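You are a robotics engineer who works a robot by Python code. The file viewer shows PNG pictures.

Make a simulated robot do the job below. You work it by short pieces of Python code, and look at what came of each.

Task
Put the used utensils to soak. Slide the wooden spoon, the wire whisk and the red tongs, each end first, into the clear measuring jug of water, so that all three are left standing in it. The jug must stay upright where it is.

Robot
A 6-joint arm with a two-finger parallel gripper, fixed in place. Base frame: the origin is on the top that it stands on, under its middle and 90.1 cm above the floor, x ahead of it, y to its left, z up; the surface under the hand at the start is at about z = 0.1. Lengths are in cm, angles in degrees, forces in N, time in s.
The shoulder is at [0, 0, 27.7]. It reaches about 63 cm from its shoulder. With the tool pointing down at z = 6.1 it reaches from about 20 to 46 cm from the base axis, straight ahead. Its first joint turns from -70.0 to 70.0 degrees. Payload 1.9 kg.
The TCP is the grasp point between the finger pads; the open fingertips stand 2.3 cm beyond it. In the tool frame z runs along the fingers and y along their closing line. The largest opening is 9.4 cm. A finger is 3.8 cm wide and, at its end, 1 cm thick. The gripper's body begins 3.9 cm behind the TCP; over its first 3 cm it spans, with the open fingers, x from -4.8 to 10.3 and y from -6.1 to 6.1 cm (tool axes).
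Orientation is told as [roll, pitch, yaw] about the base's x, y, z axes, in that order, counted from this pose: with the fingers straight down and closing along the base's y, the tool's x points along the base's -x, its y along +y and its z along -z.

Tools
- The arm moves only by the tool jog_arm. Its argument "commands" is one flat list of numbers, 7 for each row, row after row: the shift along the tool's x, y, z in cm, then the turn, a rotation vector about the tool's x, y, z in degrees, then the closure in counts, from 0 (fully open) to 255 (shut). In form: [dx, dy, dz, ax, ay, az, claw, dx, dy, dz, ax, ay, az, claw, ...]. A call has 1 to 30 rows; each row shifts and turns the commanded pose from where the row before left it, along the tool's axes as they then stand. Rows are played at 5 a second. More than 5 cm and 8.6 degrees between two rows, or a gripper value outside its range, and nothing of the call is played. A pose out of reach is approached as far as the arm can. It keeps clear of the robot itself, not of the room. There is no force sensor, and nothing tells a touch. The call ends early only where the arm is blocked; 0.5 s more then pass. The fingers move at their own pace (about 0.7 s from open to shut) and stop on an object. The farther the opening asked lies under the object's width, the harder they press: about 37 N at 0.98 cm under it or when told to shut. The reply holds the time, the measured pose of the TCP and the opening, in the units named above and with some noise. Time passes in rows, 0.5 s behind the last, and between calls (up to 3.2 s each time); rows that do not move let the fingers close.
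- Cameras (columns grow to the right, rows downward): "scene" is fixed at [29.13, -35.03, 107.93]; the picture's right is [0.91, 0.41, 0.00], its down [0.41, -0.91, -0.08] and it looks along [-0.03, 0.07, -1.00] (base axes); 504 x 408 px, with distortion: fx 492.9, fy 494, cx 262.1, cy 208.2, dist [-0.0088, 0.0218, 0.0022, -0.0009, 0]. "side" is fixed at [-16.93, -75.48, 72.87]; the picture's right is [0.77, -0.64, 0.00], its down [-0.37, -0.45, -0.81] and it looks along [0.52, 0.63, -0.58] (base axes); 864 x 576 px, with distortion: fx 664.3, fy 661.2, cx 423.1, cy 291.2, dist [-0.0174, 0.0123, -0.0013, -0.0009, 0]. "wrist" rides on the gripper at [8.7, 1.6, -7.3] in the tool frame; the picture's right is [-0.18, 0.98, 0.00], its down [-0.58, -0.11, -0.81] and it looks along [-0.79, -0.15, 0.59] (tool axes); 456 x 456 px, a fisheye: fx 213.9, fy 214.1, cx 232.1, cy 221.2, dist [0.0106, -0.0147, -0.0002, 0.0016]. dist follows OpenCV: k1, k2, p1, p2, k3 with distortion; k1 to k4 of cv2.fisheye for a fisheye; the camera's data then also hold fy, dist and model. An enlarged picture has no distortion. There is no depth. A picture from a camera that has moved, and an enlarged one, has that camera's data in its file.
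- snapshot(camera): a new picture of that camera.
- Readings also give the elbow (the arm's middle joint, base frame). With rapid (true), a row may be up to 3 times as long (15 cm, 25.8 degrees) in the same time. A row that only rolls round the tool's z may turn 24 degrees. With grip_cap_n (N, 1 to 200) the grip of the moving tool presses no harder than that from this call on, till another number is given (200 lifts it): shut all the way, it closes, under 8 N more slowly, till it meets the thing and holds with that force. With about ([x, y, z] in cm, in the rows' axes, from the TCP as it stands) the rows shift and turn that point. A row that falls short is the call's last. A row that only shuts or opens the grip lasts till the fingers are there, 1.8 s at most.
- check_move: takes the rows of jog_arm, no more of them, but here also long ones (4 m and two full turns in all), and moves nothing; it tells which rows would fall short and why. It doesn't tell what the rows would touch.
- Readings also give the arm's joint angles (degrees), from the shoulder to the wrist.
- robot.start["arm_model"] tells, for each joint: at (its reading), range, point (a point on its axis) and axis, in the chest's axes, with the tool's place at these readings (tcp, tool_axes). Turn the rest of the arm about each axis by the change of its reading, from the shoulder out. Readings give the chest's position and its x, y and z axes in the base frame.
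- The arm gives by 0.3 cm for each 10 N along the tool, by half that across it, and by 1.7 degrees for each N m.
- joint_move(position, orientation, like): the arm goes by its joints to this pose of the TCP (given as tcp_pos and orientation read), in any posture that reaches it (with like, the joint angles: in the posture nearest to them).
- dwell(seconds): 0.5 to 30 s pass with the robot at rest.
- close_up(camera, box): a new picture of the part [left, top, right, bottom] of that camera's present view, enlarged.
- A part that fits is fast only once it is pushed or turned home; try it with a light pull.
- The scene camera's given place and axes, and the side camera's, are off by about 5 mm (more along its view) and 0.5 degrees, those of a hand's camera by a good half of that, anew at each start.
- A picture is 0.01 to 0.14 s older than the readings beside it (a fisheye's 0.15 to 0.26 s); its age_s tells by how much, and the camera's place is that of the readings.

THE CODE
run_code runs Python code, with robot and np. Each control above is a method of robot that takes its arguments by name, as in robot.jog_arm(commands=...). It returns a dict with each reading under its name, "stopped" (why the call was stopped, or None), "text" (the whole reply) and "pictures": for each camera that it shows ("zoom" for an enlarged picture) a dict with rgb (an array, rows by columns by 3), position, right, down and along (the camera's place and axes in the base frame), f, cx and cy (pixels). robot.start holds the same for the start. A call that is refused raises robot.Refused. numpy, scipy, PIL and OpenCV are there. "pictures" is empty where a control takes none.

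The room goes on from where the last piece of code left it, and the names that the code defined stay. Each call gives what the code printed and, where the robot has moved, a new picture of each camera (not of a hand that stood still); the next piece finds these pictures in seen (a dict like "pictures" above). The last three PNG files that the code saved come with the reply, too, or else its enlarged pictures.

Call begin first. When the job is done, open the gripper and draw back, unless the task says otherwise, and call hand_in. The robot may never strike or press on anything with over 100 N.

Request:
begin()

```text
The code runs in /workdir/runs/start0.
t: 0.0
tcp_pos: [23.53, -18.84, 33.59]
orientation: [0.0, 0.1, -0.1]
width: 9.39
joint angles: [38.7, 16.7, 0.0, 83.8, -28.7, 95.1, -67.3]
elbow: [7.57, -6.12, 51.61]
chest position: [0.14, 0.03, 27.63]
chest axes: [[1.0, 0.0, 0.0], [0.0, 1.0, 0.0], [0.0, 0.0, 1.0]]
at 0 s; pictures: scene, wrist, side
```

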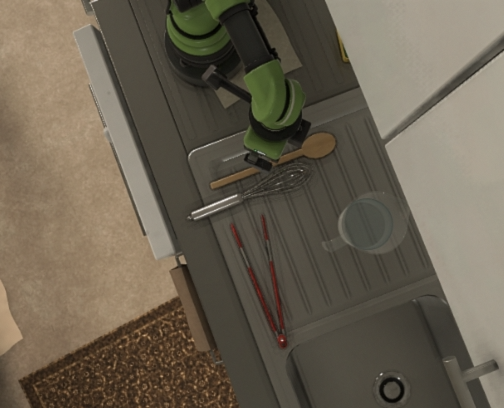

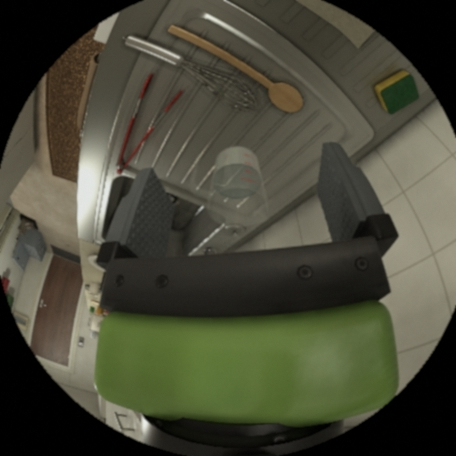

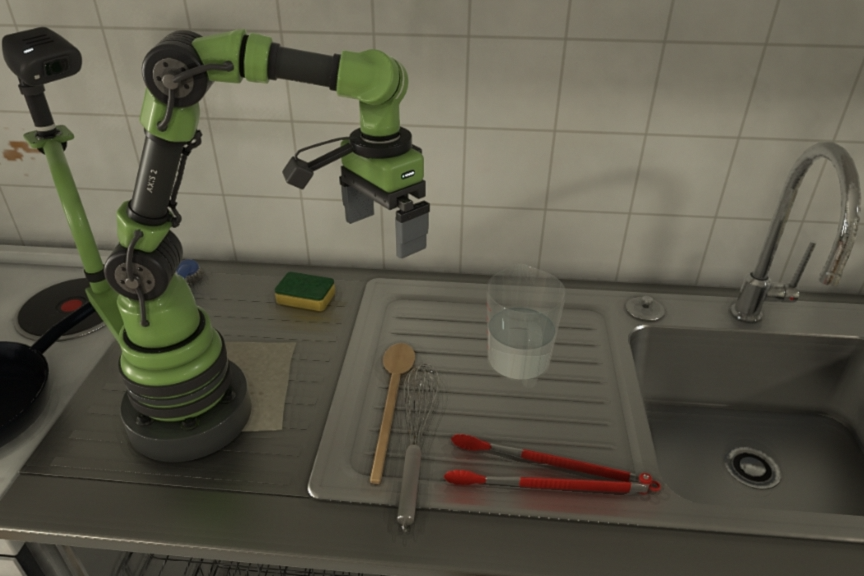

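```python
import json
for k,v in robot.start.items():
    if k!='pictures': print(k, v)
for k,p in robot.start['pictures'].items():
    print(k,{a:b for a,b in p.items() if a!='rgb'})
from PIL import Image
r=robot.close_up(camera='scene',box=[170,110,430,370])
Image.fromarray(r['pictures']['zoom']['rgb']).save('a.png')
print({a:b for a,b in r['pictures']['zoom'].items() if a!='rgb'}, r['pictures']['zoom']['rgb'].shape)
r=robot.close_up(camera='side',box=[330,240,690,560])
Image.fromarray(r['pictures']['zoom']['rgb']).save('b.png')
print({a:b for a,b in r['pictures']['zoom'].items() if a!='rgb'}, r['pictures']['zoom']['rgb'].shape)
```

```text
stopped None
text t: 0.0
tcp_pos: [23.53, -18.84, 33.59]
orientation: [0.0, 0.1, -0.1]
width: 9.39
joint angles: [38.7, 16.7, 0.0, 83.8, -28.7, 95.1, -67.3]
elbow: [7.57, -6.12, 51.61]
chest position: [0.14, 0.03, 27.63]
chest axes: [[1.0, 0.0, 0.0], [0.0, 1.0, 0.0], [0.0, 0.0, 1.0]]
t 0.0
tcp_pos [23.53, -18.84, 33.59]
orientation [0.0, 0.1, -0.1]
width 9.39
joint angles [38.7, 16.7, 0.0, 83.8, -28.7, 95.1, -67.3]
elbow [7.57, -6.12, 51.61]
chest position [0.14, 0.03, 27.63]
chest axes [[1.0, 0.0, 0.0], [0.0, 1.0, 0.0], [0.0, 0.0, 1.0]]
arm_model {'at': [38.74, 16.74, 0.0, 83.78, -28.67, 95.11, -67.32], 'range': [[-68.0, 68.0], [-84.0, 118.0], [0.0, 0.0], [2.0, 147.0], [-164.0, 164.0], [-164.0, 164.0], [-172.0, 172.0]], 'point': [[0.0, 0.0, -10.7], [0.0, 0.0, 0.0], [1.74, -1.39, 7.4], [7.61, -6.1, 23.97], [12.92, -10.37, 25.18], [23.48, -18.83, 22.66], [23.48, -18.84, 16.66]], 'axis': [[0.0, 0.0, -1.0], [0.6258, 0.78, 0.0], [0.0, 0.0, 0.0], [0.6258, 0.78, 0.0], [0.7669, -0.6152, -0.1827], [0.7998, 0.3324, -0.4998], [0.0006, -0.0003, -1.0]], 'slides': [False, False, False, False, False, False, False], 'tcp': [23.49, -18.84, 5.96],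 'tool_axes': [[-1.0, 0.0017, -0.0006], [0.0017, 1.0, -0.0003], [0.0006, -0.0003, -1.0]]}
scene {'position': array([ 29.13, -35.03, 107.93]), 'right': array([0.9127, 0.4085, 0.    ]), 'down': array([ 0.4073, -0.91  , -0.0774]), 'along': array([-0.0316,  0.0706, -0.997 ]), 'f': 492.9, 'cx': 262.1, 'cy': 208.2, 'fy': 494.0, 'dist': array([-0.0088,  0.0218,  0.0022, -0.0009,  0.    ]), 'model': 'radial', 'age_s': 0.086}
wrist {'position': array([ 14.91, -17.12,  41.01]), 'right': array([0.1854, 0.9827, 0.0016]), 'down': array([ 0.5808, -0.1109,  0.8064]), 'along': array([ 0.7926, -0.1486, -0.5914]), 'f': 213.9, 'cx': 232.1, 'cy': 221.2, 'fy': 214.1, 'dist': array([ 0.0106, -0.0147, -0.0002,  0.0016]), 'model': 'fisheye', 'age_s': 0.234}
side {'position': array([-16.93, -75.48,  72.87]), 'right': array([ 0.7722, -0.6353,  0.    ]), 'down': array([-0.3716, -0.4517, -0.8111]), 'along': array([ 0.5153,  0.6264, -0.5849]), 'f': 664.3, 'cx': 423.1, 'cy': 291.2, 'fy': 661.2, 'dist': array([-0.0174,  0.0123, -0.0013, -0.0009,  0.    ]), 'model': 'radial', 'age_s': 0.106}
{'position': array([ 29.13, -35.03, 107.93]), 'right': array([0.9127, 0.4085, 0.    ]), 'down': array([ 0.4073, -0.91  , -0.0774]), 'along': array([-0.0316,  0.0706, -0.997 ]), 'f': 775.0, 'cx': 192.0, 'cy': 154.6, 'age_s': 0.086} (408, 504, 3)
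{'position': array([-16.93, -75.48,  72.87]), 'right': array([ 0.7722, -0.6353,  0.    ]), 'down': array([-0.3716, -0.4517, -0.8111]), 'along': array([ 0.5153,  0.6264, -0.5849]), 'f': 1183.0, 'cx': 275.7, 'cy': 91.5, 'age_s': 0.106} (576, 864, 3)
at 0 s; pictures: a.png, b.png
```

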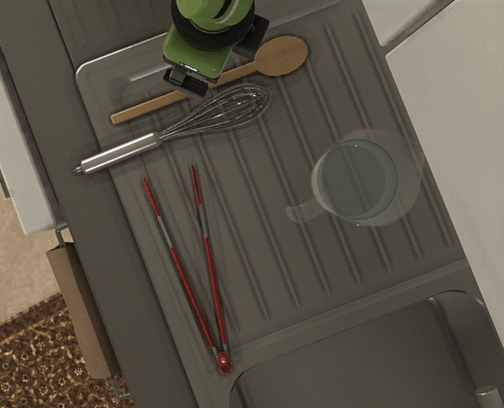

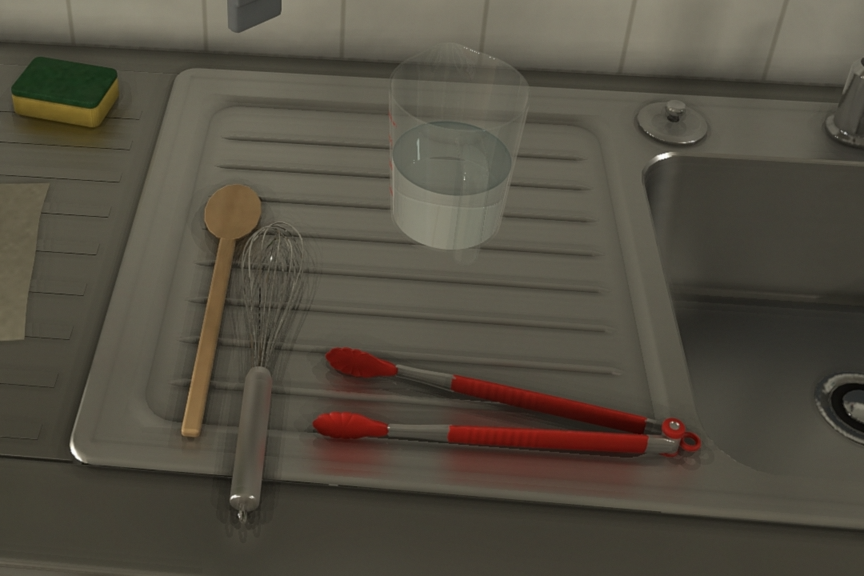

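```python
import cv2
from scipy.spatial.transform import Rotation as Rot
def ray(p,u,v):
    f=p['f']; fy=p.get('fy',f)
    K=np.array([[f,0,p['cx']],[0,fy,p['cy']],[0,0,1.]])
    pt=np.array([[[u,v]]],float)
    if 'dist' in p:
        if p['model']=='fisheye':
            xd=(u-p['cx'])/f; yd=(v-p['cy'])/fy
            td=np.hypot(xd,yd); th=td; k=p['dist']
            for _ in range(30):
                th=td/(1+k[0]*th**2+k[1]*th**4+k[2]*th**6+k[3]*th**8)
            s=np.sin(th)/max(td,1e-9)
            d=xd*s*p['right']+yd*s*p['down']+np.cos(th)*p['along']
            return np.array(p['position'],float),d/np.linalg.norm(d)
        else:
            x,y=cv2.undistortPoints(pt,K,np.array(p['dist'],float))[0,0]
    else:
        x=(u-p['cx'])/f; y=(v-p['cy'])/fy
    d=x*p['right']+y*p['down']+p['along']
    return np.array(p['position'],float),d/np.linalg.norm(d)
def proj(p,P):
    P=np.atleast_2d(np.array(P,float))-p['position']
    X=P@p['right'];Y=P@p['down'];Z=P@p['along']
    f=p['f']; fy=p.get('fy',f)
    if 'dist' in p:
        k=p['dist']
        if p['model']=='fisheye':
            r=np.hypot(X,Y); th=np.arctan2(r,Z)
            td=th*(1+k[0]*th**2+k[1]*th**4+k[2]*th**6+k[3]*th**8)
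            x=td*X/np.maximum(r,1e-9); y=td*Y/np.maximum(r,1e-9)
        else:
            x0=X/Z;y0=Y/Z;r2=x0**2+y0**2
            c=1+k[0]*r2+k[1]*r2**2+k[4]*r2**3
            x=x0*c+2*k[2]*x0*y0+k[3]*(r2+2*x0**2); y=y0*c+k[2]*(r2+2*y0**2)+2*k[3]*x0*y0
    else:
        x=X/Z;y=Y/Z
    return np.stack([f*x+p['cx'],fy*y+p['cy']],-1)
def onz(p,u,v,z):
    o,d=ray(p,u,v); return o+d*(z-o[2])/d[2]
def tri(*obs):
    A=np.zeros((3,3));b=np.zeros(3);R=[]
    for p,u,v in obs:
        o,d=ray(p,u,v);M=np.eye(3)-np.outer(d,d);A+=M;b+=M@o;R.append((o,M))
    X=np.linalg.solve(A,b)
    return X.round(2),[round(float(np.linalg.norm(M@(X-o))),2) for o,M in R]
def zoom(cam,box,name=None):
    p=robot.close_up(camera=cam,box=box)['pictures']['zoom']
    if name: Image.fromarray(p['rgb']).save(name)
    return p
np.set_printoptions(suppress=True,precision=2)
S0=robot.start['pictures']
zA=zoom('scene',[170,110,430,370]); zB=zoom('side',[330,240,690,560])
print('spoon end',tri((zA,113,119),(zB,190,433)))
print('spoon bowl',tri((zA,281,56),(zB,233,211)))
print('whisk end',tri((zA,80,169),(zB,244,503)))
print('whisk neck',tri((zA,160,138),(zB,259,371)))
print('whisk tip',tri((zA,271,95),(zB,277,226)))
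print('tong tip1',tri((zA,145,178),(zB,314,424)))
print('tong tip2',tri((zA,193,163),(zB,327,355)))
print('tong hinge',tri((zA,224,361),(zB,673,427)))
jA=zoom('scene',[310,175,420,265],'a.png')
jB=zoom('side',[450,255,610,395],'b.png')
```

```text
spoon end (array([ 13.87, -27.59,   0.82]), [0.27, 0.27])
spoon bowl (array([31.64, -9.87,  0.64]), [0.27, 0.27])
whisk end (array([ 12.74, -35.72,   2.2 ]), [0.17, 0.17])
whisk neck (array([ 20.91, -27.32,   2.23]), [0.09, 0.09])
whisk tip (array([ 32.37, -15.66,   2.39]), [0.05, 0.05])
tong tip1 (array([ 21.3 , -33.21,   1.36]), [0.19, 0.19])
tong tip2 (array([ 26.52, -28.66,   1.23]), [0.25, 0.25])
tong hinge (array([ 40.93, -50.97,   2.53]), [0.12, 0.12])
at 0 s; pictures: a.png, b.png
```

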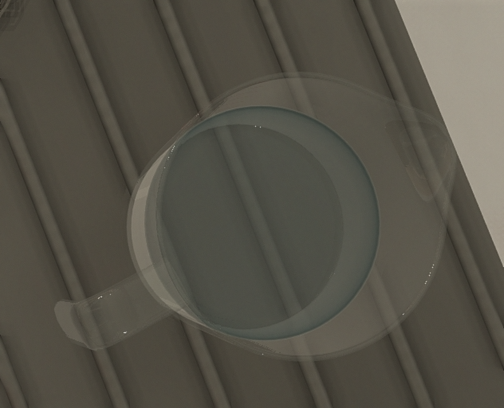

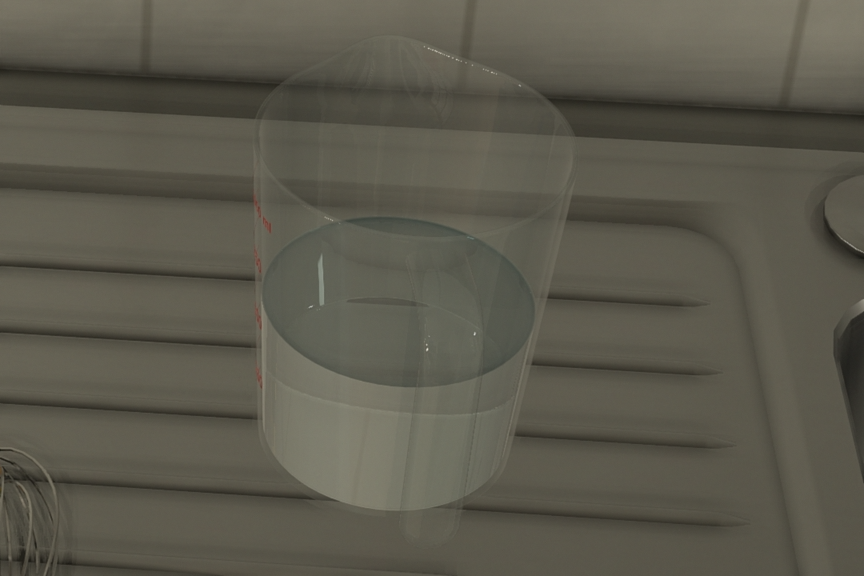

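```python
from scipy.optimize import least_squares
def fitcirc(obs,x0):
    def res(x):
        r=[]
        for p,pts in obs:
            for u,v in pts:
                P=onz(p,u,v,x[2]); r.append(np.hypot(P[0]-x[0],P[1]-x[1])-x[3])
        return r
    s=least_squares(res,x0); return s.x,np.abs(s.fun).max()
print('rim',fitcirc([(jA,[(290,72),(300,360),(159,216),(432,280),(403,318),(200,116),(220,335),(350,85)]),(jB,[(258,140),(574,160),(440,237),(330,218),(520,86),(285,82),(540,210),(280,186)])],[44,-22,14,6]))
print('water',fitcirc([(jA,[(260,106),(379,222),(260,340),(345,140),(345,305),(190,131)]),(jB,[(263,292),(535,312),(400,386),(400,217),(300,356),(500,362),(490,250),(300,240)])],[44,-22,7,6]))
print('base',fitcirc([(jA,[(128,222),(343,225),(240,124),(240,329),(150,165),(150,285)]),(jB,[(400,511),(263,425),(300,480),(480,486),(507,450)])],[44,-22,1,5]))
print('spout',tri((jA,452,130),(jB,388,36)))
print('handle',tri((jA,62,322),(jB,430,545)))
# wall cabinet & wall
sc=S0['scene']; sd=S0['side']
for z in (45,50,55,60): print(z,[onz(sc,u,v,z) for u,v in [(325,0),(385,140),(490,408)]])
print('wall foot',[onz(sd,u,v,1) for u,v in [(300,262),(600,282),(800,295)]])
print('tap',onz(sd,745,315,1.5))
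print(robot.check_move(commands=[0,0,0,0,0,0,0])['text'])
```

```text
rim (array([ 47.1 , -22.08,  14.16,   5.93]), np.float64(0.22784957849521525))
water (array([ 47.15, -22.  ,   6.53,   5.23]), np.float64(0.2576360778135962))
base (array([ 47.17, -21.97,   0.15,   5.04]), np.float64(0.3260806455382541))
spout (array([ 51.62, -16.22,  13.96]), [0.22, 0.22])
handle (array([ 41.08, -29.77,   2.95]), [0.22, 0.22])
45 [array([23.45, -1.87, 45.  ]), array([ 38.06, -15.97,  45.  ]), array([ 63.08, -41.61,  45.  ])]
50 [array([23.91, -4.51, 50.  ]), array([ 37.35, -17.49,  50.  ]), array([ 60.38, -41.09,  50.  ])]
55 [array([24.36, -7.14, 55.  ]), array([ 36.64, -19.  ,  55.  ]), array([ 57.68, -40.57,  55.  ])]
60 [array([24.81, -9.78, 60.  ]), array([ 35.93, -20.52,  60.  ]), array([ 54.99, -40.04,  60.  ])]
wall foot [array([33.93, 24.52,  1.  ]), array([ 74.08, -17.45,   1.  ]), array([ 99.26, -43.68,   1.  ])]
tap [ 85.02 -40.57   1.5 ]
every row is in reach
at 0 s; pictures: scene, wrist, side
```

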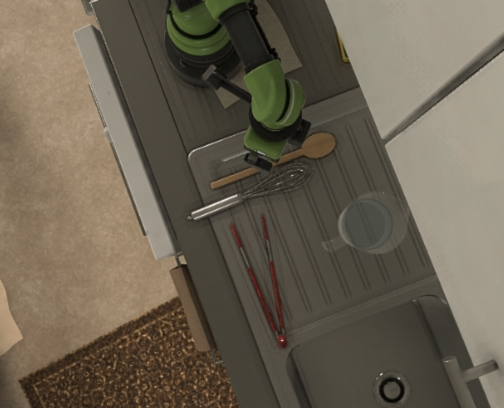

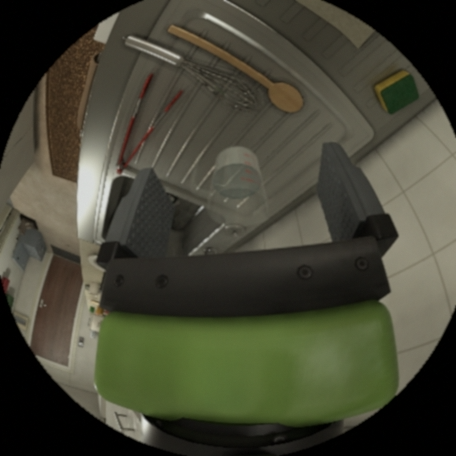

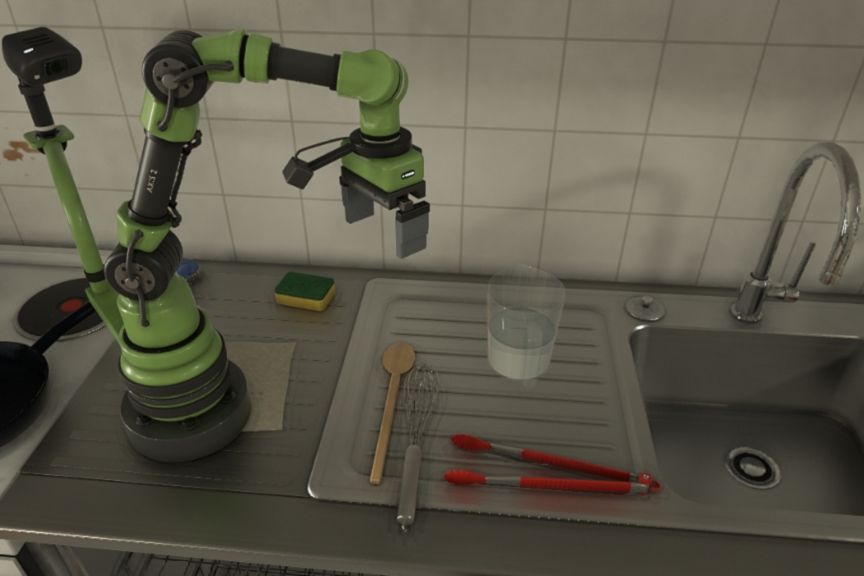

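```python
AM=robot.start['arm_model']; CH=np.array([0,0,27.66])
IDX=[0,1,3,4,5,6]
Q0=np.array(AM['at'])[IDX]; RNG=np.array(AM['range'])[IDX]
PT=np.array(AM['point'])[IDX]+CH; AX=np.array(AM['axis'])[IDX]; AX/=np.linalg.norm(AX,axis=1)[:,None]
T0p=np.array(AM['tcp'])+CH; T0R=Rot.from_matrix(np.array(AM['tool_axes']).T).as_matrix()
R0=np.diag([-1.,1,-1])
def fk(q,full=False):
    R=np.eye(3);t=np.zeros(3);pts=[];axs=[]
    for i in range(6):
        pts.append(R@PT[i]+t);axs.append(R@AX[i])
        Ri=Rot.from_rotvec(AX[i]*np.radians(q[i]-Q0[i])).as_matrix()
        t=R@(PT[i]-Ri@PT[i])+t; R=R@Ri
    if full: return R@T0p+t,R@T0R,np.array(pts),np.array(axs)
    return R@T0p+t,R@T0R
def ik(p,R,q0,it=60):
    q=np.array(q0,float)
    for _ in range(it):
        pp,RR,pts,axs=fk(q,True)
        e=np.r_[p-pp,20*Rot.from_matrix(R@RR.T).as_rotvec()]
        if np.linalg.norm(e)<1e-3: break
        J=np.vstack([np.cross(axs,pp-pts).T,20*axs.T])
        dq=np.degrees(np.linalg.solve(J.T@J+0.05*np.eye(6),J.T@e))
        m=np.abs(dq).max()
        q+=dq*min(1,20/m)
    return q,np.linalg.norm(e)
def ikall(p,R):
    out=[]
    az=-np.degrees(np.arctan2(p[1],p[0]))
    for q4 in(-120,0,120):
        for q5 in(-70,70):
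            for q6 in(-120,0,120):
                q,e=ik(np.array(p,float),R,[az,40,70,q4,q5,q6])
                q=(q+180)%360-180
                if e<0.02 and q[2]>-5 and abs(q[0])<100 and not any(np.abs(q-o).max()<1 for o in out): out.append(q)
    return [(o.round(0),bool(((o>=RNG[:,0])&(o<=RNG[:,1])).all())) for o in out]
def o2R(o): return Rot.from_euler('xyz',o,degrees=True).as_matrix()@R0
def R2o(R): return Rot.from_matrix(R@R0).as_euler('xyz',degrees=True)
def unit(v): v=np.array(v,float); return v/np.linalg.norm(v)
def Rzx(z,x):
    z=unit(z);x=np.array(x,float);x=unit(x-z*(x@z));return np.stack([x,np.cross(z,x),z],1)
def dirv(az,el=0): 
    a,e=np.radians([az,el]);return np.array([np.cos(a)*np.cos(e),np.sin(a)*np.cos(e),np.sin(e)])
print('spoon grasp A',ikall([17.8,-23.7,2.7],Rzx([0,0,-1],-dirv(45))))
print('whisk grasp A',ikall([16.8,-31.5,2.7],Rzx([0,0,-1],-dirv(45))))
for az in(-85,-70,-55,-40,-25,-10,5,20):
    for z in(40,23):
        s=ikall([47.1,-22,z],Rzx(dirv(az),[0,0,1]))
        print(az,z,s, fk(s[0][0],True)[2][2] if s else None)
```

```text
spoon grasp A [(array([  53.,   59.,  110., -177.,  -13.,   85.]), False), (array([  53.,   59.,  110.,   -3.,   13., -101.]), True)]
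whisk grasp A [(array([  62.,   65.,   88., -172.,  -31.,   81.]), False), (array([  62.,   65.,   88.,   -8.,   31., -115.]), True)]
-85 40 [] None
-85 23 [(array([  7.,  88.,  18., 115., -94., 135.]), True), (array([  7.,  93.,   6., 116., -94., 128.]), True), (array([   7.,   88.,   19., -122.,   94., -102.]), True), (array([   7.,   93.,    6., -120.,   94., -109.]), True)] [25.64 -3.14 26.12]
-70 40 [(array([  9.,  51.,  51., 104., -73., 124.]), True), (array([   9.,   51.,   51., -117.,   73.,  -96.]), True)] [21.29 -3.37 41.98]
-70 23 [(array([  9.,  69.,  61.,  94., -81., 158.]), True), (array([   9.,   69.,   61., -133.,   81.,  -69.]), True)] [24.62 -3.89 34.62]
-55 40 [(array([ 12.,  41.,  71.,  82., -55., 136.]), True), (array([  12.,   41.,   71., -127.,   55.,  -73.]), True)] [18.33 -3.89 45.51]
-55 23 [(array([ 12.,  63.,  79.,  70., -74., 173.]), False), (array([  12.,   63.,   79., -151.,   74.,  -49.]), True)] [23.54 -5.   37.19]
-40 40 [(array([ 18.,  36.,  82.,  51., -40., 155.]), True), (array([  18.,   36.,   82., -149.,   40.,  -46.]), True)] [16.28 -5.28 47.07]
-40 23 [(array([  18.,   59.,   89.,   45.,  -71., -173.]), False), (array([  18.,   59.,   89., -174.,   71.,  -33.]), False)] [22.2  -7.21 38.84]
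-25 40 [(array([  25.,   34.,   85.,    8.,  -34., -171.]), True), (array([ 25.,  34.,  85., 171.,  34.,  -9.]), False)] [14.89 -6.94 47.66]
-25 23 [(array([  25.,   58.,   92.,   19.,  -71., -160.]), True), (array([ 25.,  58.,  92., 160.,  71., -20.]), True)] [20.97 -9.78 39.25]
-10 40 [(array([  32.,   36.,   82.,  -31.,  -40., -134.]), True), (array([ 32.,  36.,  82., 128.,  40.,  25.]), True)] [14.52 -9.07 47.07]
-10 23 [(array([  32.,   59.,   89.,   -6.,  -71., -147.]), True), (array([ 32.,  59.,  89., 135.,  71.,  -7.]), True)] [ 19.79 -12.36  38.84]
5 40 [(array([  38.,   41.,   71.,  -53.,  -55., -107.]), True), (array([38., 41., 71., 98., 55., 44.]), True)] [ 14.77 -11.53  45.51]
5 23 [(array([  38.,   63.,   79.,  -29.,  -74., -131.]), True), (array([ 38.,  63.,  79., 110.,  74.,   7.]), True)] [ 18.96 -14.81  37.19]
20 40 [(array([ 41.,  51.,  51., -63., -73., -84.]), True), (array([41., 51., 51., 76., 73., 56.]), True)] [ 16.27 -14.14  41.98]
20 23 [(array([  41.,   70.,   61.,  -47.,  -81., -111.]), True), (array([41., 69., 61., 86., 81., 22.]), True)] [ 18.9  -16.43  34.18]
at 0 s; pictures: none, as the robot has not moved
```

```python
ST={'p':np.array(robot.start['tcp_pos'],float),'R':o2R([0,0,-0.1]),'g':0,'q':Q0.copy(),'last':None}
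def upd(r):
    ST['last']=r; ST['q']=np.array(r['joint angles'])[IDX]
    ST['mp']=np.array(r['tcp_pos'],float); ST['mR']=o2R(r['orientation'])
def plan(wps,step=2.0,astep=5.0,g=None):
    p,R=ST['p'].copy(),ST['R'].copy(); g=ST['g'] if g is None else g
    rows=[];poses=[]
    for P,RR in wps:
        P=np.array(P,float); RR=R if RR is None else RR
        rv=Rot.from_matrix(R.T@RR).as_rotvec()
        n=max(1,int(np.ceil(max(np.linalg.norm(P-p)/step,np.degrees(np.linalg.norm(rv))/astep)-1e-6)))
        p0,Rs=p.copy(),R.copy()
        for i in range(1,n+1):
            pn=p0+(P-p0)*i/n; Rn=Rs@Rot.from_rotvec(rv*i/n).as_matrix()
            rows.append(list(R.T@(pn-p))+list(np.degrees(rv/n))+[g]); poses.append((pn,Rn)); p,R=pn,Rn
    return rows,poses
def sim(poses,verbose=False):
    q=ST['q'].copy();ok=True;mx=0;Q=[]
    for i,(p,R) in enumerate(poses):
        qn,e=ik(p,R,q); d=np.abs(qn-q).max(); mx=max(mx,d); q=qn;Q.append(q)
        bad=e>0.05 or (q<RNG[:,0]+1).any() or (q>RNG[:,1]-1).any()
        if bad: ok=False
        if verbose or bad: print(i,p.round(1),q.round(0),round(e,2),'BAD' if bad else '')
    return ok,mx,q
def go(wps,step=2.0,astep=5.0,g=None,force=False,quiet=False,**kw):
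    rows,poses=plan(wps,step,astep,g)
    ok,mx,q=sim(poses)
    if not ok and not force: raise Exception('plan bad')
    for i in range(0,len(rows),30):
        r=robot.jog_arm(commands=[float(x) for row in rows[i:i+30] for x in row],**kw)
        upd(r); ST['p'],ST['R']=poses[min(i+29,len(rows)-1)]; ST['g']=rows[0][6]
        if r['stopped']:
            print('STOPPED',r['text']); ST['p'],ST['R']=ST['mp'].copy(),ST['mR'].copy(); raise Exception('stopped')
    if not quiet: rep(mx)
    return r
def rep(mx=0):
    r=ST['last']
    print('t',r['t'],'tcp',ST['mp'],'err',(ST['mp']-ST['p']),'aerr',np.degrees(Rot.from_matrix(ST['mR']@ST['R'].T).as_rotvec()),'w',r['width'],'q',ST['q'].round(0),'maxdq %.0f'%mx)
def grip(g,n=1,**kw):
    r=robot.jog_arm(commands=[0,0,0,0,0,0,g]*n,**kw); upd(r); ST['g']=g; rep(); return r
def w2g(w): return int(round(255*(1-w/9.4)))
RA=Rzx([0,0,-1],-dirv(45))
r=go([([19.5,-23,16],RA)],step=2.5,astep=6)
print(r['text'])
P1=r['pictures']
```

```text
t 2.1 tcp [ 19.44 -23.06  16.08] err [-0.06 -0.06  0.08] aerr [ 0.07 -0.21 -0.  ] w 9.39 q [  50.   34.  110.  -10.   42. -106.] maxdq 8
t: 2.1
tcp_pos: [19.44, -23.06, 16.08]
orientation: [-0.1, -0.2, 45.0]
width: 9.39
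joint angles: [49.9, 33.7, 0.0, 110.4, -10.3, 41.6, -106.0]
elbow: [10.44, -12.5, 47.75]
joints allow a turn about the tool's z of: [270.0, -60.0]
chest position: [0.14, 0.03, 27.63]
chest axes: [[1.0, 0.0, 0.0], [0.0, 1.0, 0.0], [0.0, 0.0, 1.0]]
at 2 s; pictures: scene, wrist, side
```

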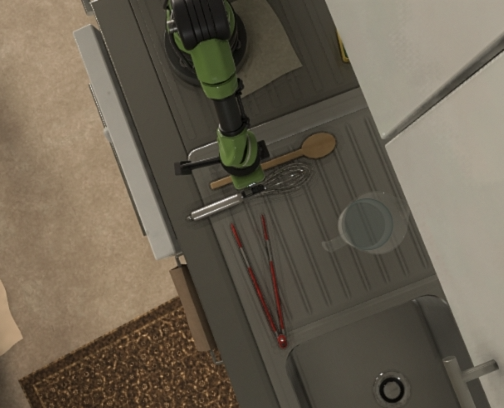

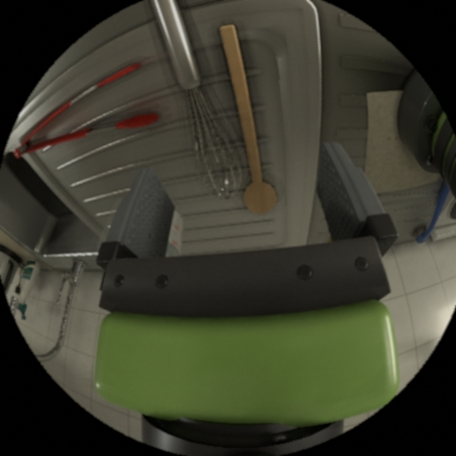

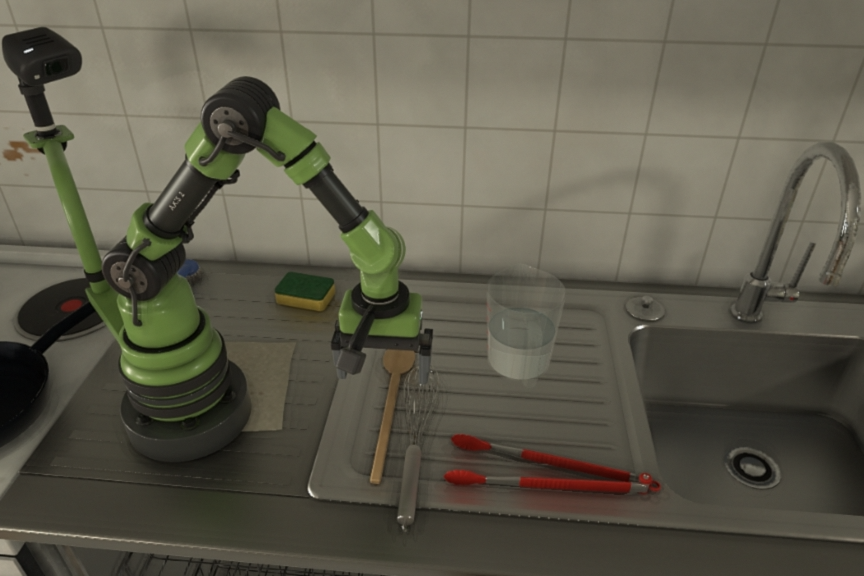

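```python
w1=zoom('wrist',[130,10,330,230],'a.png')
print({a:b for a,b in w1.items() if a!='rgb'})
r=go([([15.5,-26,9],RA)],step=2,g=w2g(3.6))
P2=r['pictures']
w2=zoom('wrist',[130,40,340,250],'b.png')
s2=zoom('side',[310,330,470,540],'c.png')
```

```text
{'position': array([ 12.2 , -28.17,  23.48]), 'right': array([-0.56,  0.83, -0.  ]), 'down': array([0.48, 0.33, 0.81]), 'along': array([ 0.67,  0.46, -0.59]), 'f': 250.2, 'cx': 233.7, 'cy': 444.7, 'age_s': 0.222}
t 3.6 tcp [ 15.59 -26.     9.17] err [0.09 0.   0.17] aerr [ 0.28 -0.28  0.1 ] w 3.56 q [  59.   47.  111.   -6.   26. -112.] maxdq 4
at 4 s; pictures: scene, wrist, side, a.png, b.png, c.png
```

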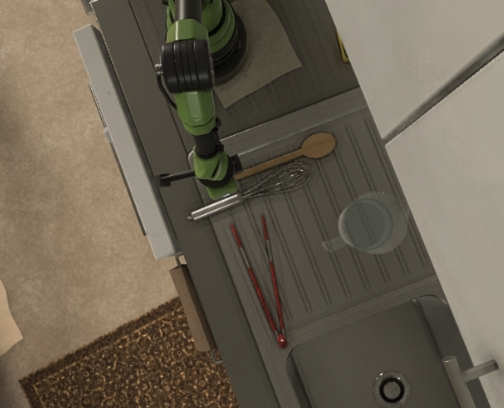

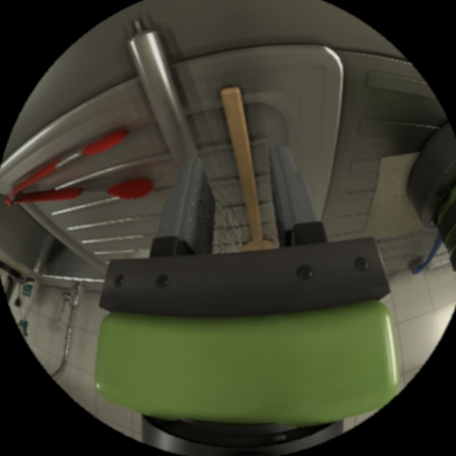

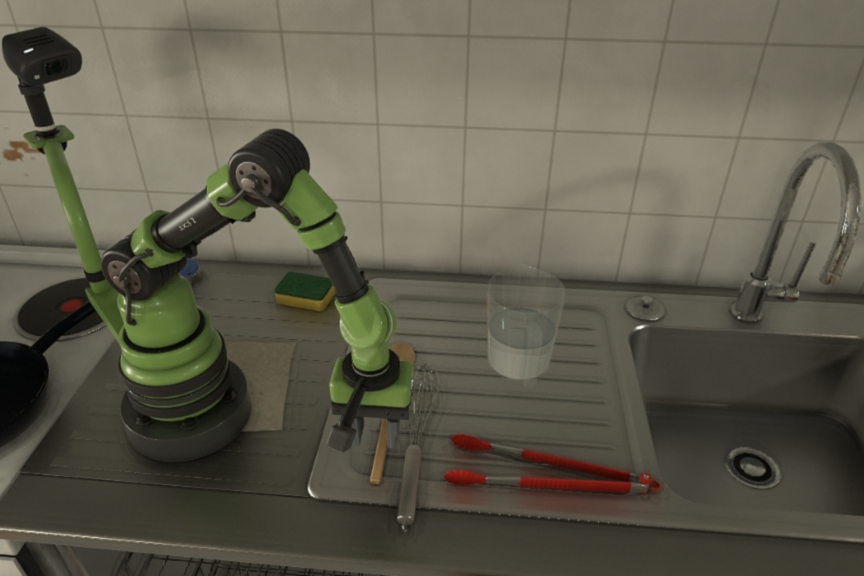

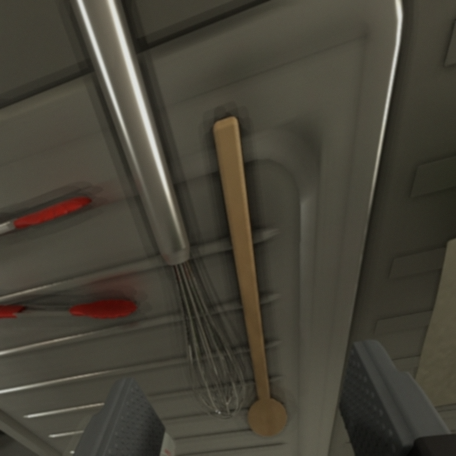

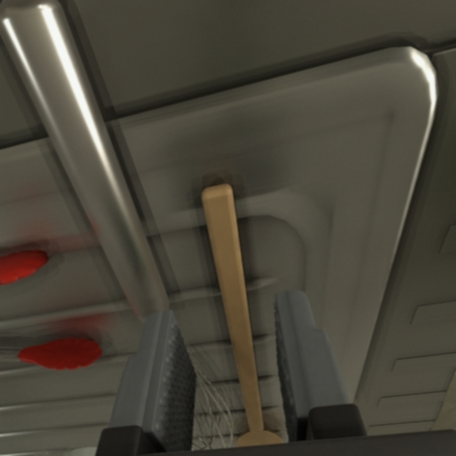

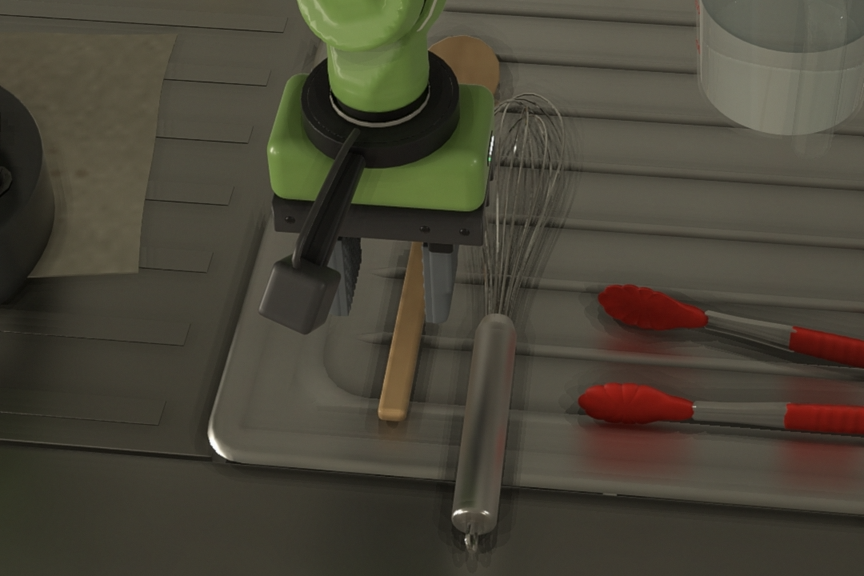

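```python
print('spoon end top',tri((w1,226,123),(w2,217,193)), tri((w1,226,123),(w2,217,193),(s2,392,411)))
print('spoon end via z', [onz(w2,217,193,z) for z in (0.8,1.2,1.6)])
print('bowl',tri((w1,268,416),(zB,233,211)),tri((P1['wrist'],260,197),(S0['wrist'],286,97)),tri((w1,268,416),(zA,281,56)))
print('whisk neck',tri((w1,177,258),(s2,497,322)),tri((w1,177,258),(zA,160,138)))
print('whisk end',tri((P2['wrist'],144,36),(s2,474,521)),tri((P2['wrist'],144,36),(zA,80,169)))
print('tong tip1',tri((w1,90,201),(w2,47,257),(s2,579,401)))
print('tong tip2',tri((w1,136,306),(w2,102,352),(s2,598,297)))
def tool(P): return ST['mp']+np.atleast_2d(np.array(P,float))@ST['mR'].T
def overlay(p,pts,name,lines=[],scale=1,gain=1.0):
    im=np.clip(p['rgb'].astype(float)*gain,0,255).astype(np.uint8)
    if scale!=1: im=cv2.resize(im,None,fx=scale,fy=scale,interpolation=cv2.INTER_CUBIC)
    im=np.ascontiguousarray(im)
    if len(pts):
        for u,v in (proj(p,pts)+0.5)*scale-0.5: cv2.circle(im,(int(round(u)),int(round(v))),2,(0,255,255),-1)
    for L in lines:
        uv=((proj(p,L)+0.5)*scale-0.5).round().astype(np.int32); cv2.polylines(im,[uv],False,(255,255,0),1)
    Image.fromarray(im).save(name)
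hw=ST['last']['width']/2
F=tool([[sx*1.9,sy*(hw+t),2.3] for sx in(-1,1) for sy in(-1,1) for t in (0,1)])
s3=zoom('side',[350,400,420,470])
overlay(s3,F,'a.png',gain=1.4); overlay(w2,F,'b.png',scale=2,gain=1.4)
```

```text
spoon end top (array([ 13.03, -28.07,   0.47]), [0.08, 0.08]) (array([ 13.11, -28.28,   1.89]), [0.17, 0.52, 0.62])
spoon end via z [array([ 12.89, -28.07,   0.8 ]), array([ 12.77, -28.15,   1.2 ]), array([ 12.65, -28.23,   1.6 ])]
Traceback (most recent call last):
  File "code7", line 3, in <module>
    print('bowl',tri((w1,268,416),(zB,233,211)),tri((P1['wrist'],260,197),(S0['wrist'],286,97)),tri((w1,268,416),(zA,281,56)))
                                                     ~~^^^^^^^^^
KeyError: 'wrist'
at 4 s; pictures: none, as the robot has not moved
```

```python
print(P1.keys(), seen.keys())
P2=dict(seen)
print('bowl',tri((w1,268,416),(zB,233,211)),tri((w1,268,416),(S0['wrist'],286,97)),tri((w1,268,416),(zA,281,56)))
print('whisk neck',tri((w1,177,258),(s2,497,322)),tri((w1,177,258),(zA,160,138)))
print('whisk end',tri((P2['wrist'],144,36),(s2,474,521)),tri((P2['wrist'],144,36),(zA,80,169)))
print('tong tip1',tri((w1,90,201),(w2,47,257),(s2,579,401)))
print('tong tip2',tri((w1,136,306),(w2,102,352),(s2,598,297)))
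def tool(P): return ST['mp']+np.atleast_2d(np.array(P,float))@ST['mR'].T
def overlay(p,pts,name,lines=[],scale=1,gain=1.0):
    im=np.clip(p['rgb'].astype(float)*gain,0,255).astype(np.uint8)
    if scale!=1: im=cv2.resize(im,None,fx=scale,fy=scale,interpolation=cv2.INTER_CUBIC)
    im=np.ascontiguousarray(im)
    if len(pts):
        for u,v in (proj(p,pts)+0.5)*scale-0.5: cv2.circle(im,(int(round(u)),int(round(v))),2,(0,255,255),-1)
    for L in lines:
        uv=((proj(p,L)+0.5)*scale-0.5).round().astype(np.int32); cv2.polylines(im,[uv],False,(255,255,0),1)
    Image.fromarray(im).save(name)
hw=ST['last']['width']/2
F=tool([[sx*1.9,sy*(hw+t),2.3] for sx in(-1,1) for sy in(-1,1) for t in (0,1)])
s3=zoom('side',[335,390,435,490])
overlay(s3,F,'a.png',gain=1.4); overlay(w2,F,'b.png',scale=2,gain=1.4)
```

```text
dict_keys([]) dict_keys(['scene', 'wrist', 'side'])
bowl (array([35.35, -5.22, -5.33]), [0.48, 0.48]) (array([31.69, -9.13, -1.03]), [0.23, 0.23]) (array([31.43, -9.22, -0.94]), [0.1, 0.1])
whisk neck (array([ 20.15, -27.91,   2.86]), [0.41, 0.41]) (array([ 20.66, -27.45,   0.4 ]), [0.33, 0.33])
whisk end (array([ 12.4 , -35.59,   1.83]), [0.62, 0.62]) (array([ 12.23, -35.73,   0.29]), [0.15, 0.15])
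tong tip1 (array([ 20.63, -33.67,   1.44]), [0.08, 0.56, 0.64])
tong tip2 (array([ 25.91, -29.21,   1.12]), [0.29, 0.36, 0.64])
at 4 s; pictures: a.png, b.png
```

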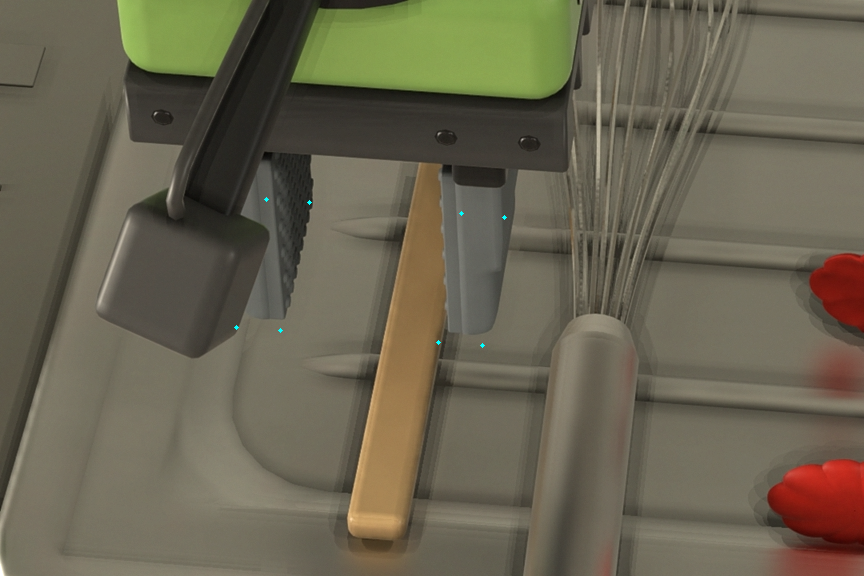

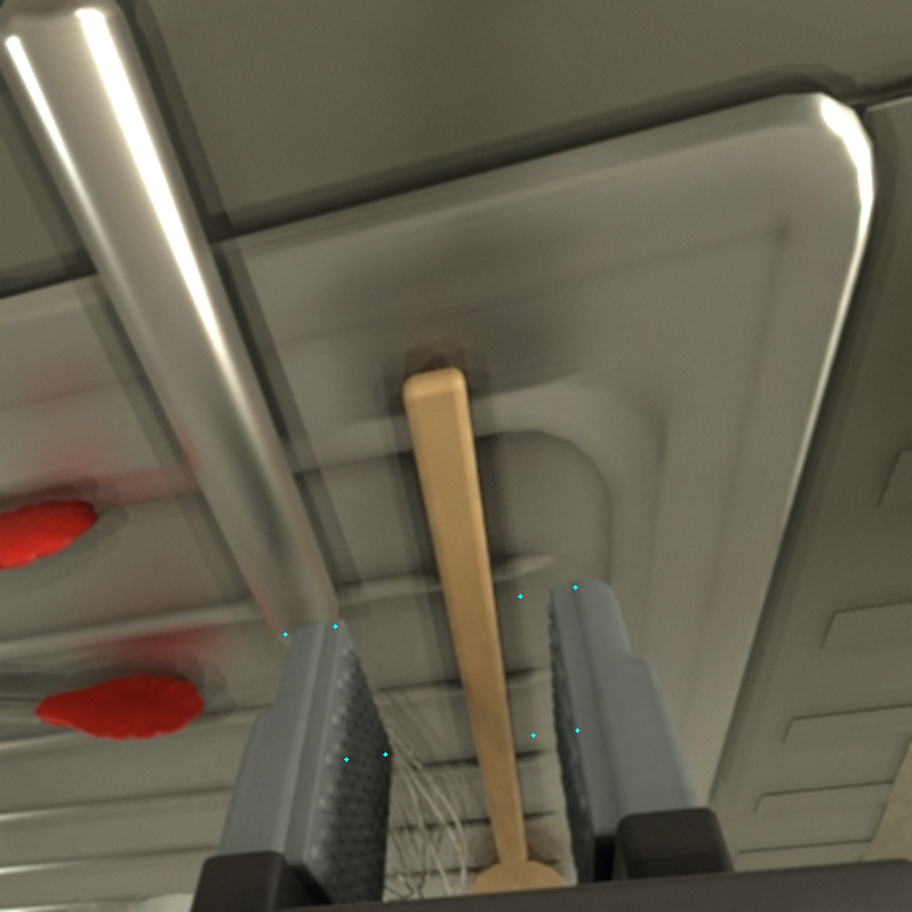

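```python
r=go([([16.4,-25.05,6],RA),([16.4,-25.05,3.9],RA)],step=1.2)
w3=zoom('wrist',[150,60,330,250],'a.png')
s3=zoom('side',[335,400,445,510],'b.png')
```

```text
t 5.0 tcp [ 16.56 -25.09   3.99] err [ 0.16 -0.04  0.09] aerr [ 0.14 -0.28 -0.1 ] w 3.56 q [  57.   57.  110.   -3.   16. -107.] maxdq 3
at 5 s; pictures: scene, wrist, side, a.png, b.png
```

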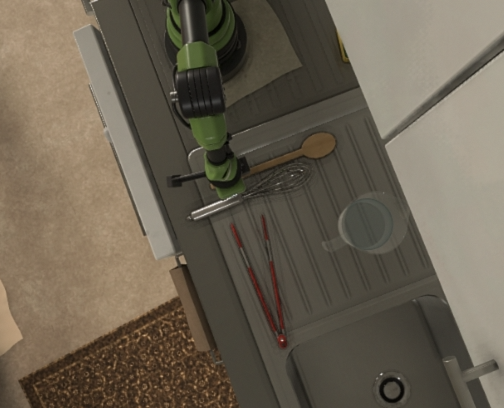

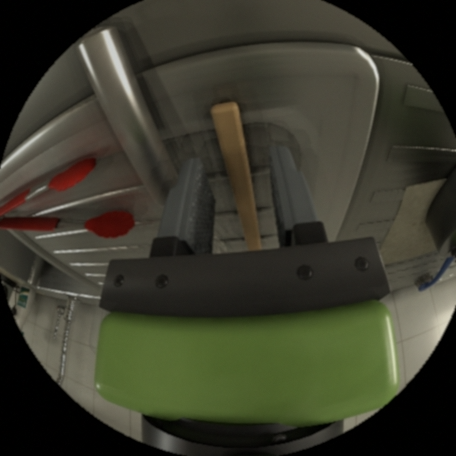

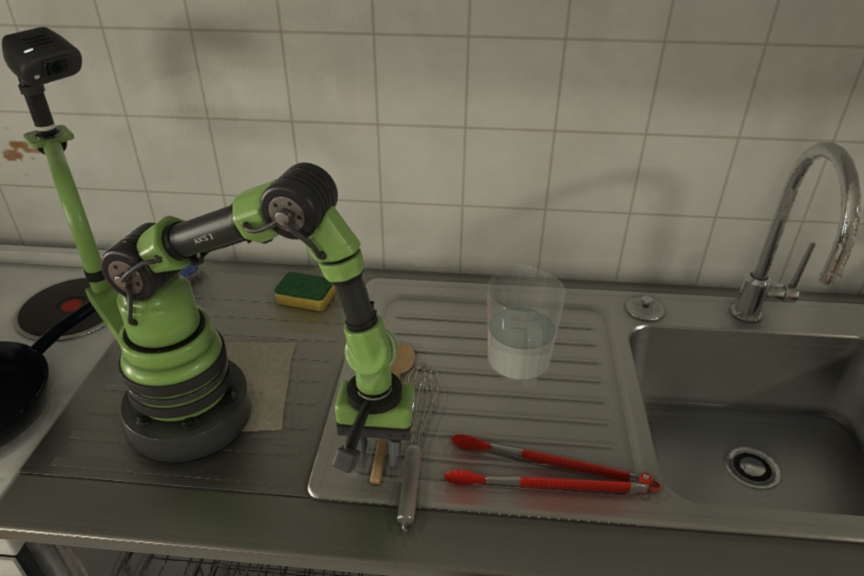

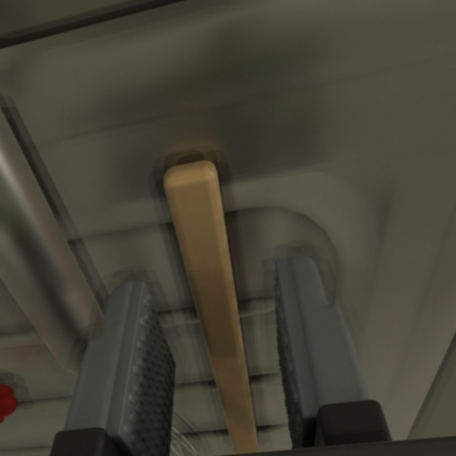

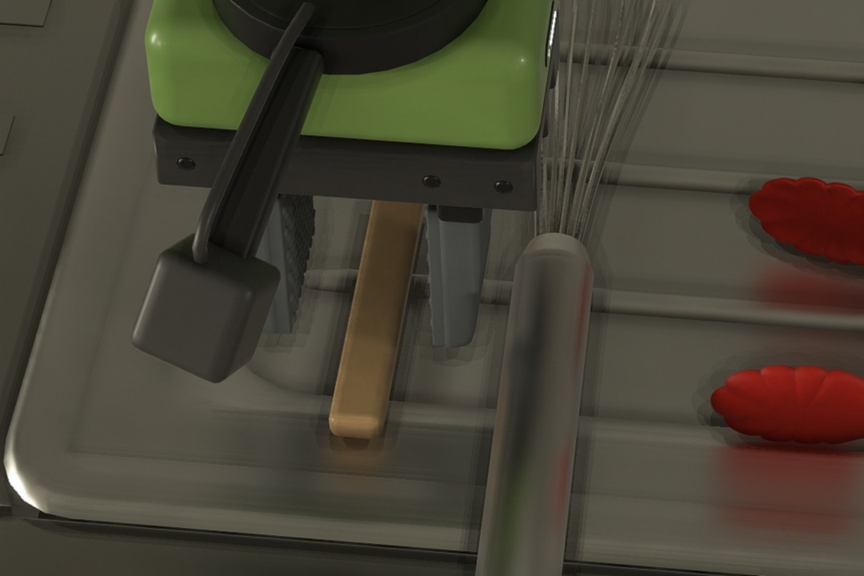

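```python
print('end',tri((w1,226,123),(w2,217,193),(w3,190,177)),tri((w2,217,193),(w3,190,177)))
# handle width vs assumed top height
def edges(p,row):
    im=p['rgb'].astype(float); s=(im[row-1:row+2,:,0]-im[row-1:row+2,:,2]).mean(0)
    s[:120]=0; s[300:]=0
    th=(s.max()+np.median(s[120:300]))/2; i=np.where(s>th)[0]; a,b=i[0],i[-1]
    return a-(s[a]-th)/(s[a]-s[a-1]), b+(s[b]-th)/(s[b]-s[b+1])
for z in (0,0.4,0.8,1.2):
    out=[]
    for p in (w1,w2,w3):
        ws=[]
        for d in (1,1.5,2,2.5,3):
            row=int(round(proj(p,[12.9+d*.707,-28.1+d*.707,z])[0,1])); a,b=edges(p,row)
            A,B=onz(p,a,row,z),onz(p,b,row,z); ws.append([(A-B)@dirv(-45),(A+B)@dirv(-45)/2])
        out.append(np.mean(ws,0))
    print(z,np.array(out).ravel())
# corner of drainer / rib tip
print('rib tip',tri((w1,279,232),(w2,278,279)))
F=tool([[1.9,s*1.78,2.3] for s in (-1,1)]); print(proj(s3,F))
```

```text
end (array([ 12.96, -28.07,   1.24]), [0.11, 0.2, 0.17]) (array([ 11.67, -28.8 ,   4.89]), [0.07, 0.07])
0 [ 1.43 29.17  1.44 29.02  1.46 29.11]
0.4 [ 1.41 29.16  1.41 29.    1.42 29.07]
0.8 [ 1.38 29.14  1.37 28.97  1.36 29.02]
1.2 [ 1.36 29.13  1.34 28.94  1.31 28.97]
rib tip (array([ 15.12, -22.  ,  -0.88]), [0.02, 0.02])
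[[426.62 353.29]
 [290.15 342.56]]
at 5 s; pictures: none, as the robot has not moved
```

```python
r=go([([16.3,-25.05,2.47],RA)],step=0.5)
grip(255,grip_cap_n=25); grip(255,2)
w4=zoom('wrist',[150,60,330,250],'a.png')
r=go([([16.3,-25.05,8],RA)],step=1.0)
w5=zoom('wrist',[150,60,330,250],'b.png')
```

```text
t 6.1 tcp [ 16.33 -25.15   2.47] err [ 0.03 -0.1   0.  ] aerr [ 0.14 -0.28 -0.1 ] w 3.56 q [  57.   60.  108.   -2.   13. -107.] maxdq 1
t 7.7 tcp [ 16.37 -25.13   2.48] err [ 0.07 -0.08  0.01] aerr [ 0.21 -0.07  0.  ] w 1.31 q [  57.   60.  108.   -3.   14. -106.] maxdq 0
t 8.1 tcp [ 16.37 -25.13   2.47] err [ 0.07 -0.08  0.  ] aerr [ 0.14 -0.    0.  ] w 1.31 q [  57.   60.  108.   -3.   14. -106.] maxdq 0
t 10.1 tcp [ 16.25 -24.99   8.09] err [-0.05  0.06  0.09] aerr [ 0.07 -0.07 -0.1 ] w 1.3 q [  57.   48.  113.   -5.   22. -108.] maxdq 2
at 10 s; pictures: scene, wrist, side, a.png, b.png
```

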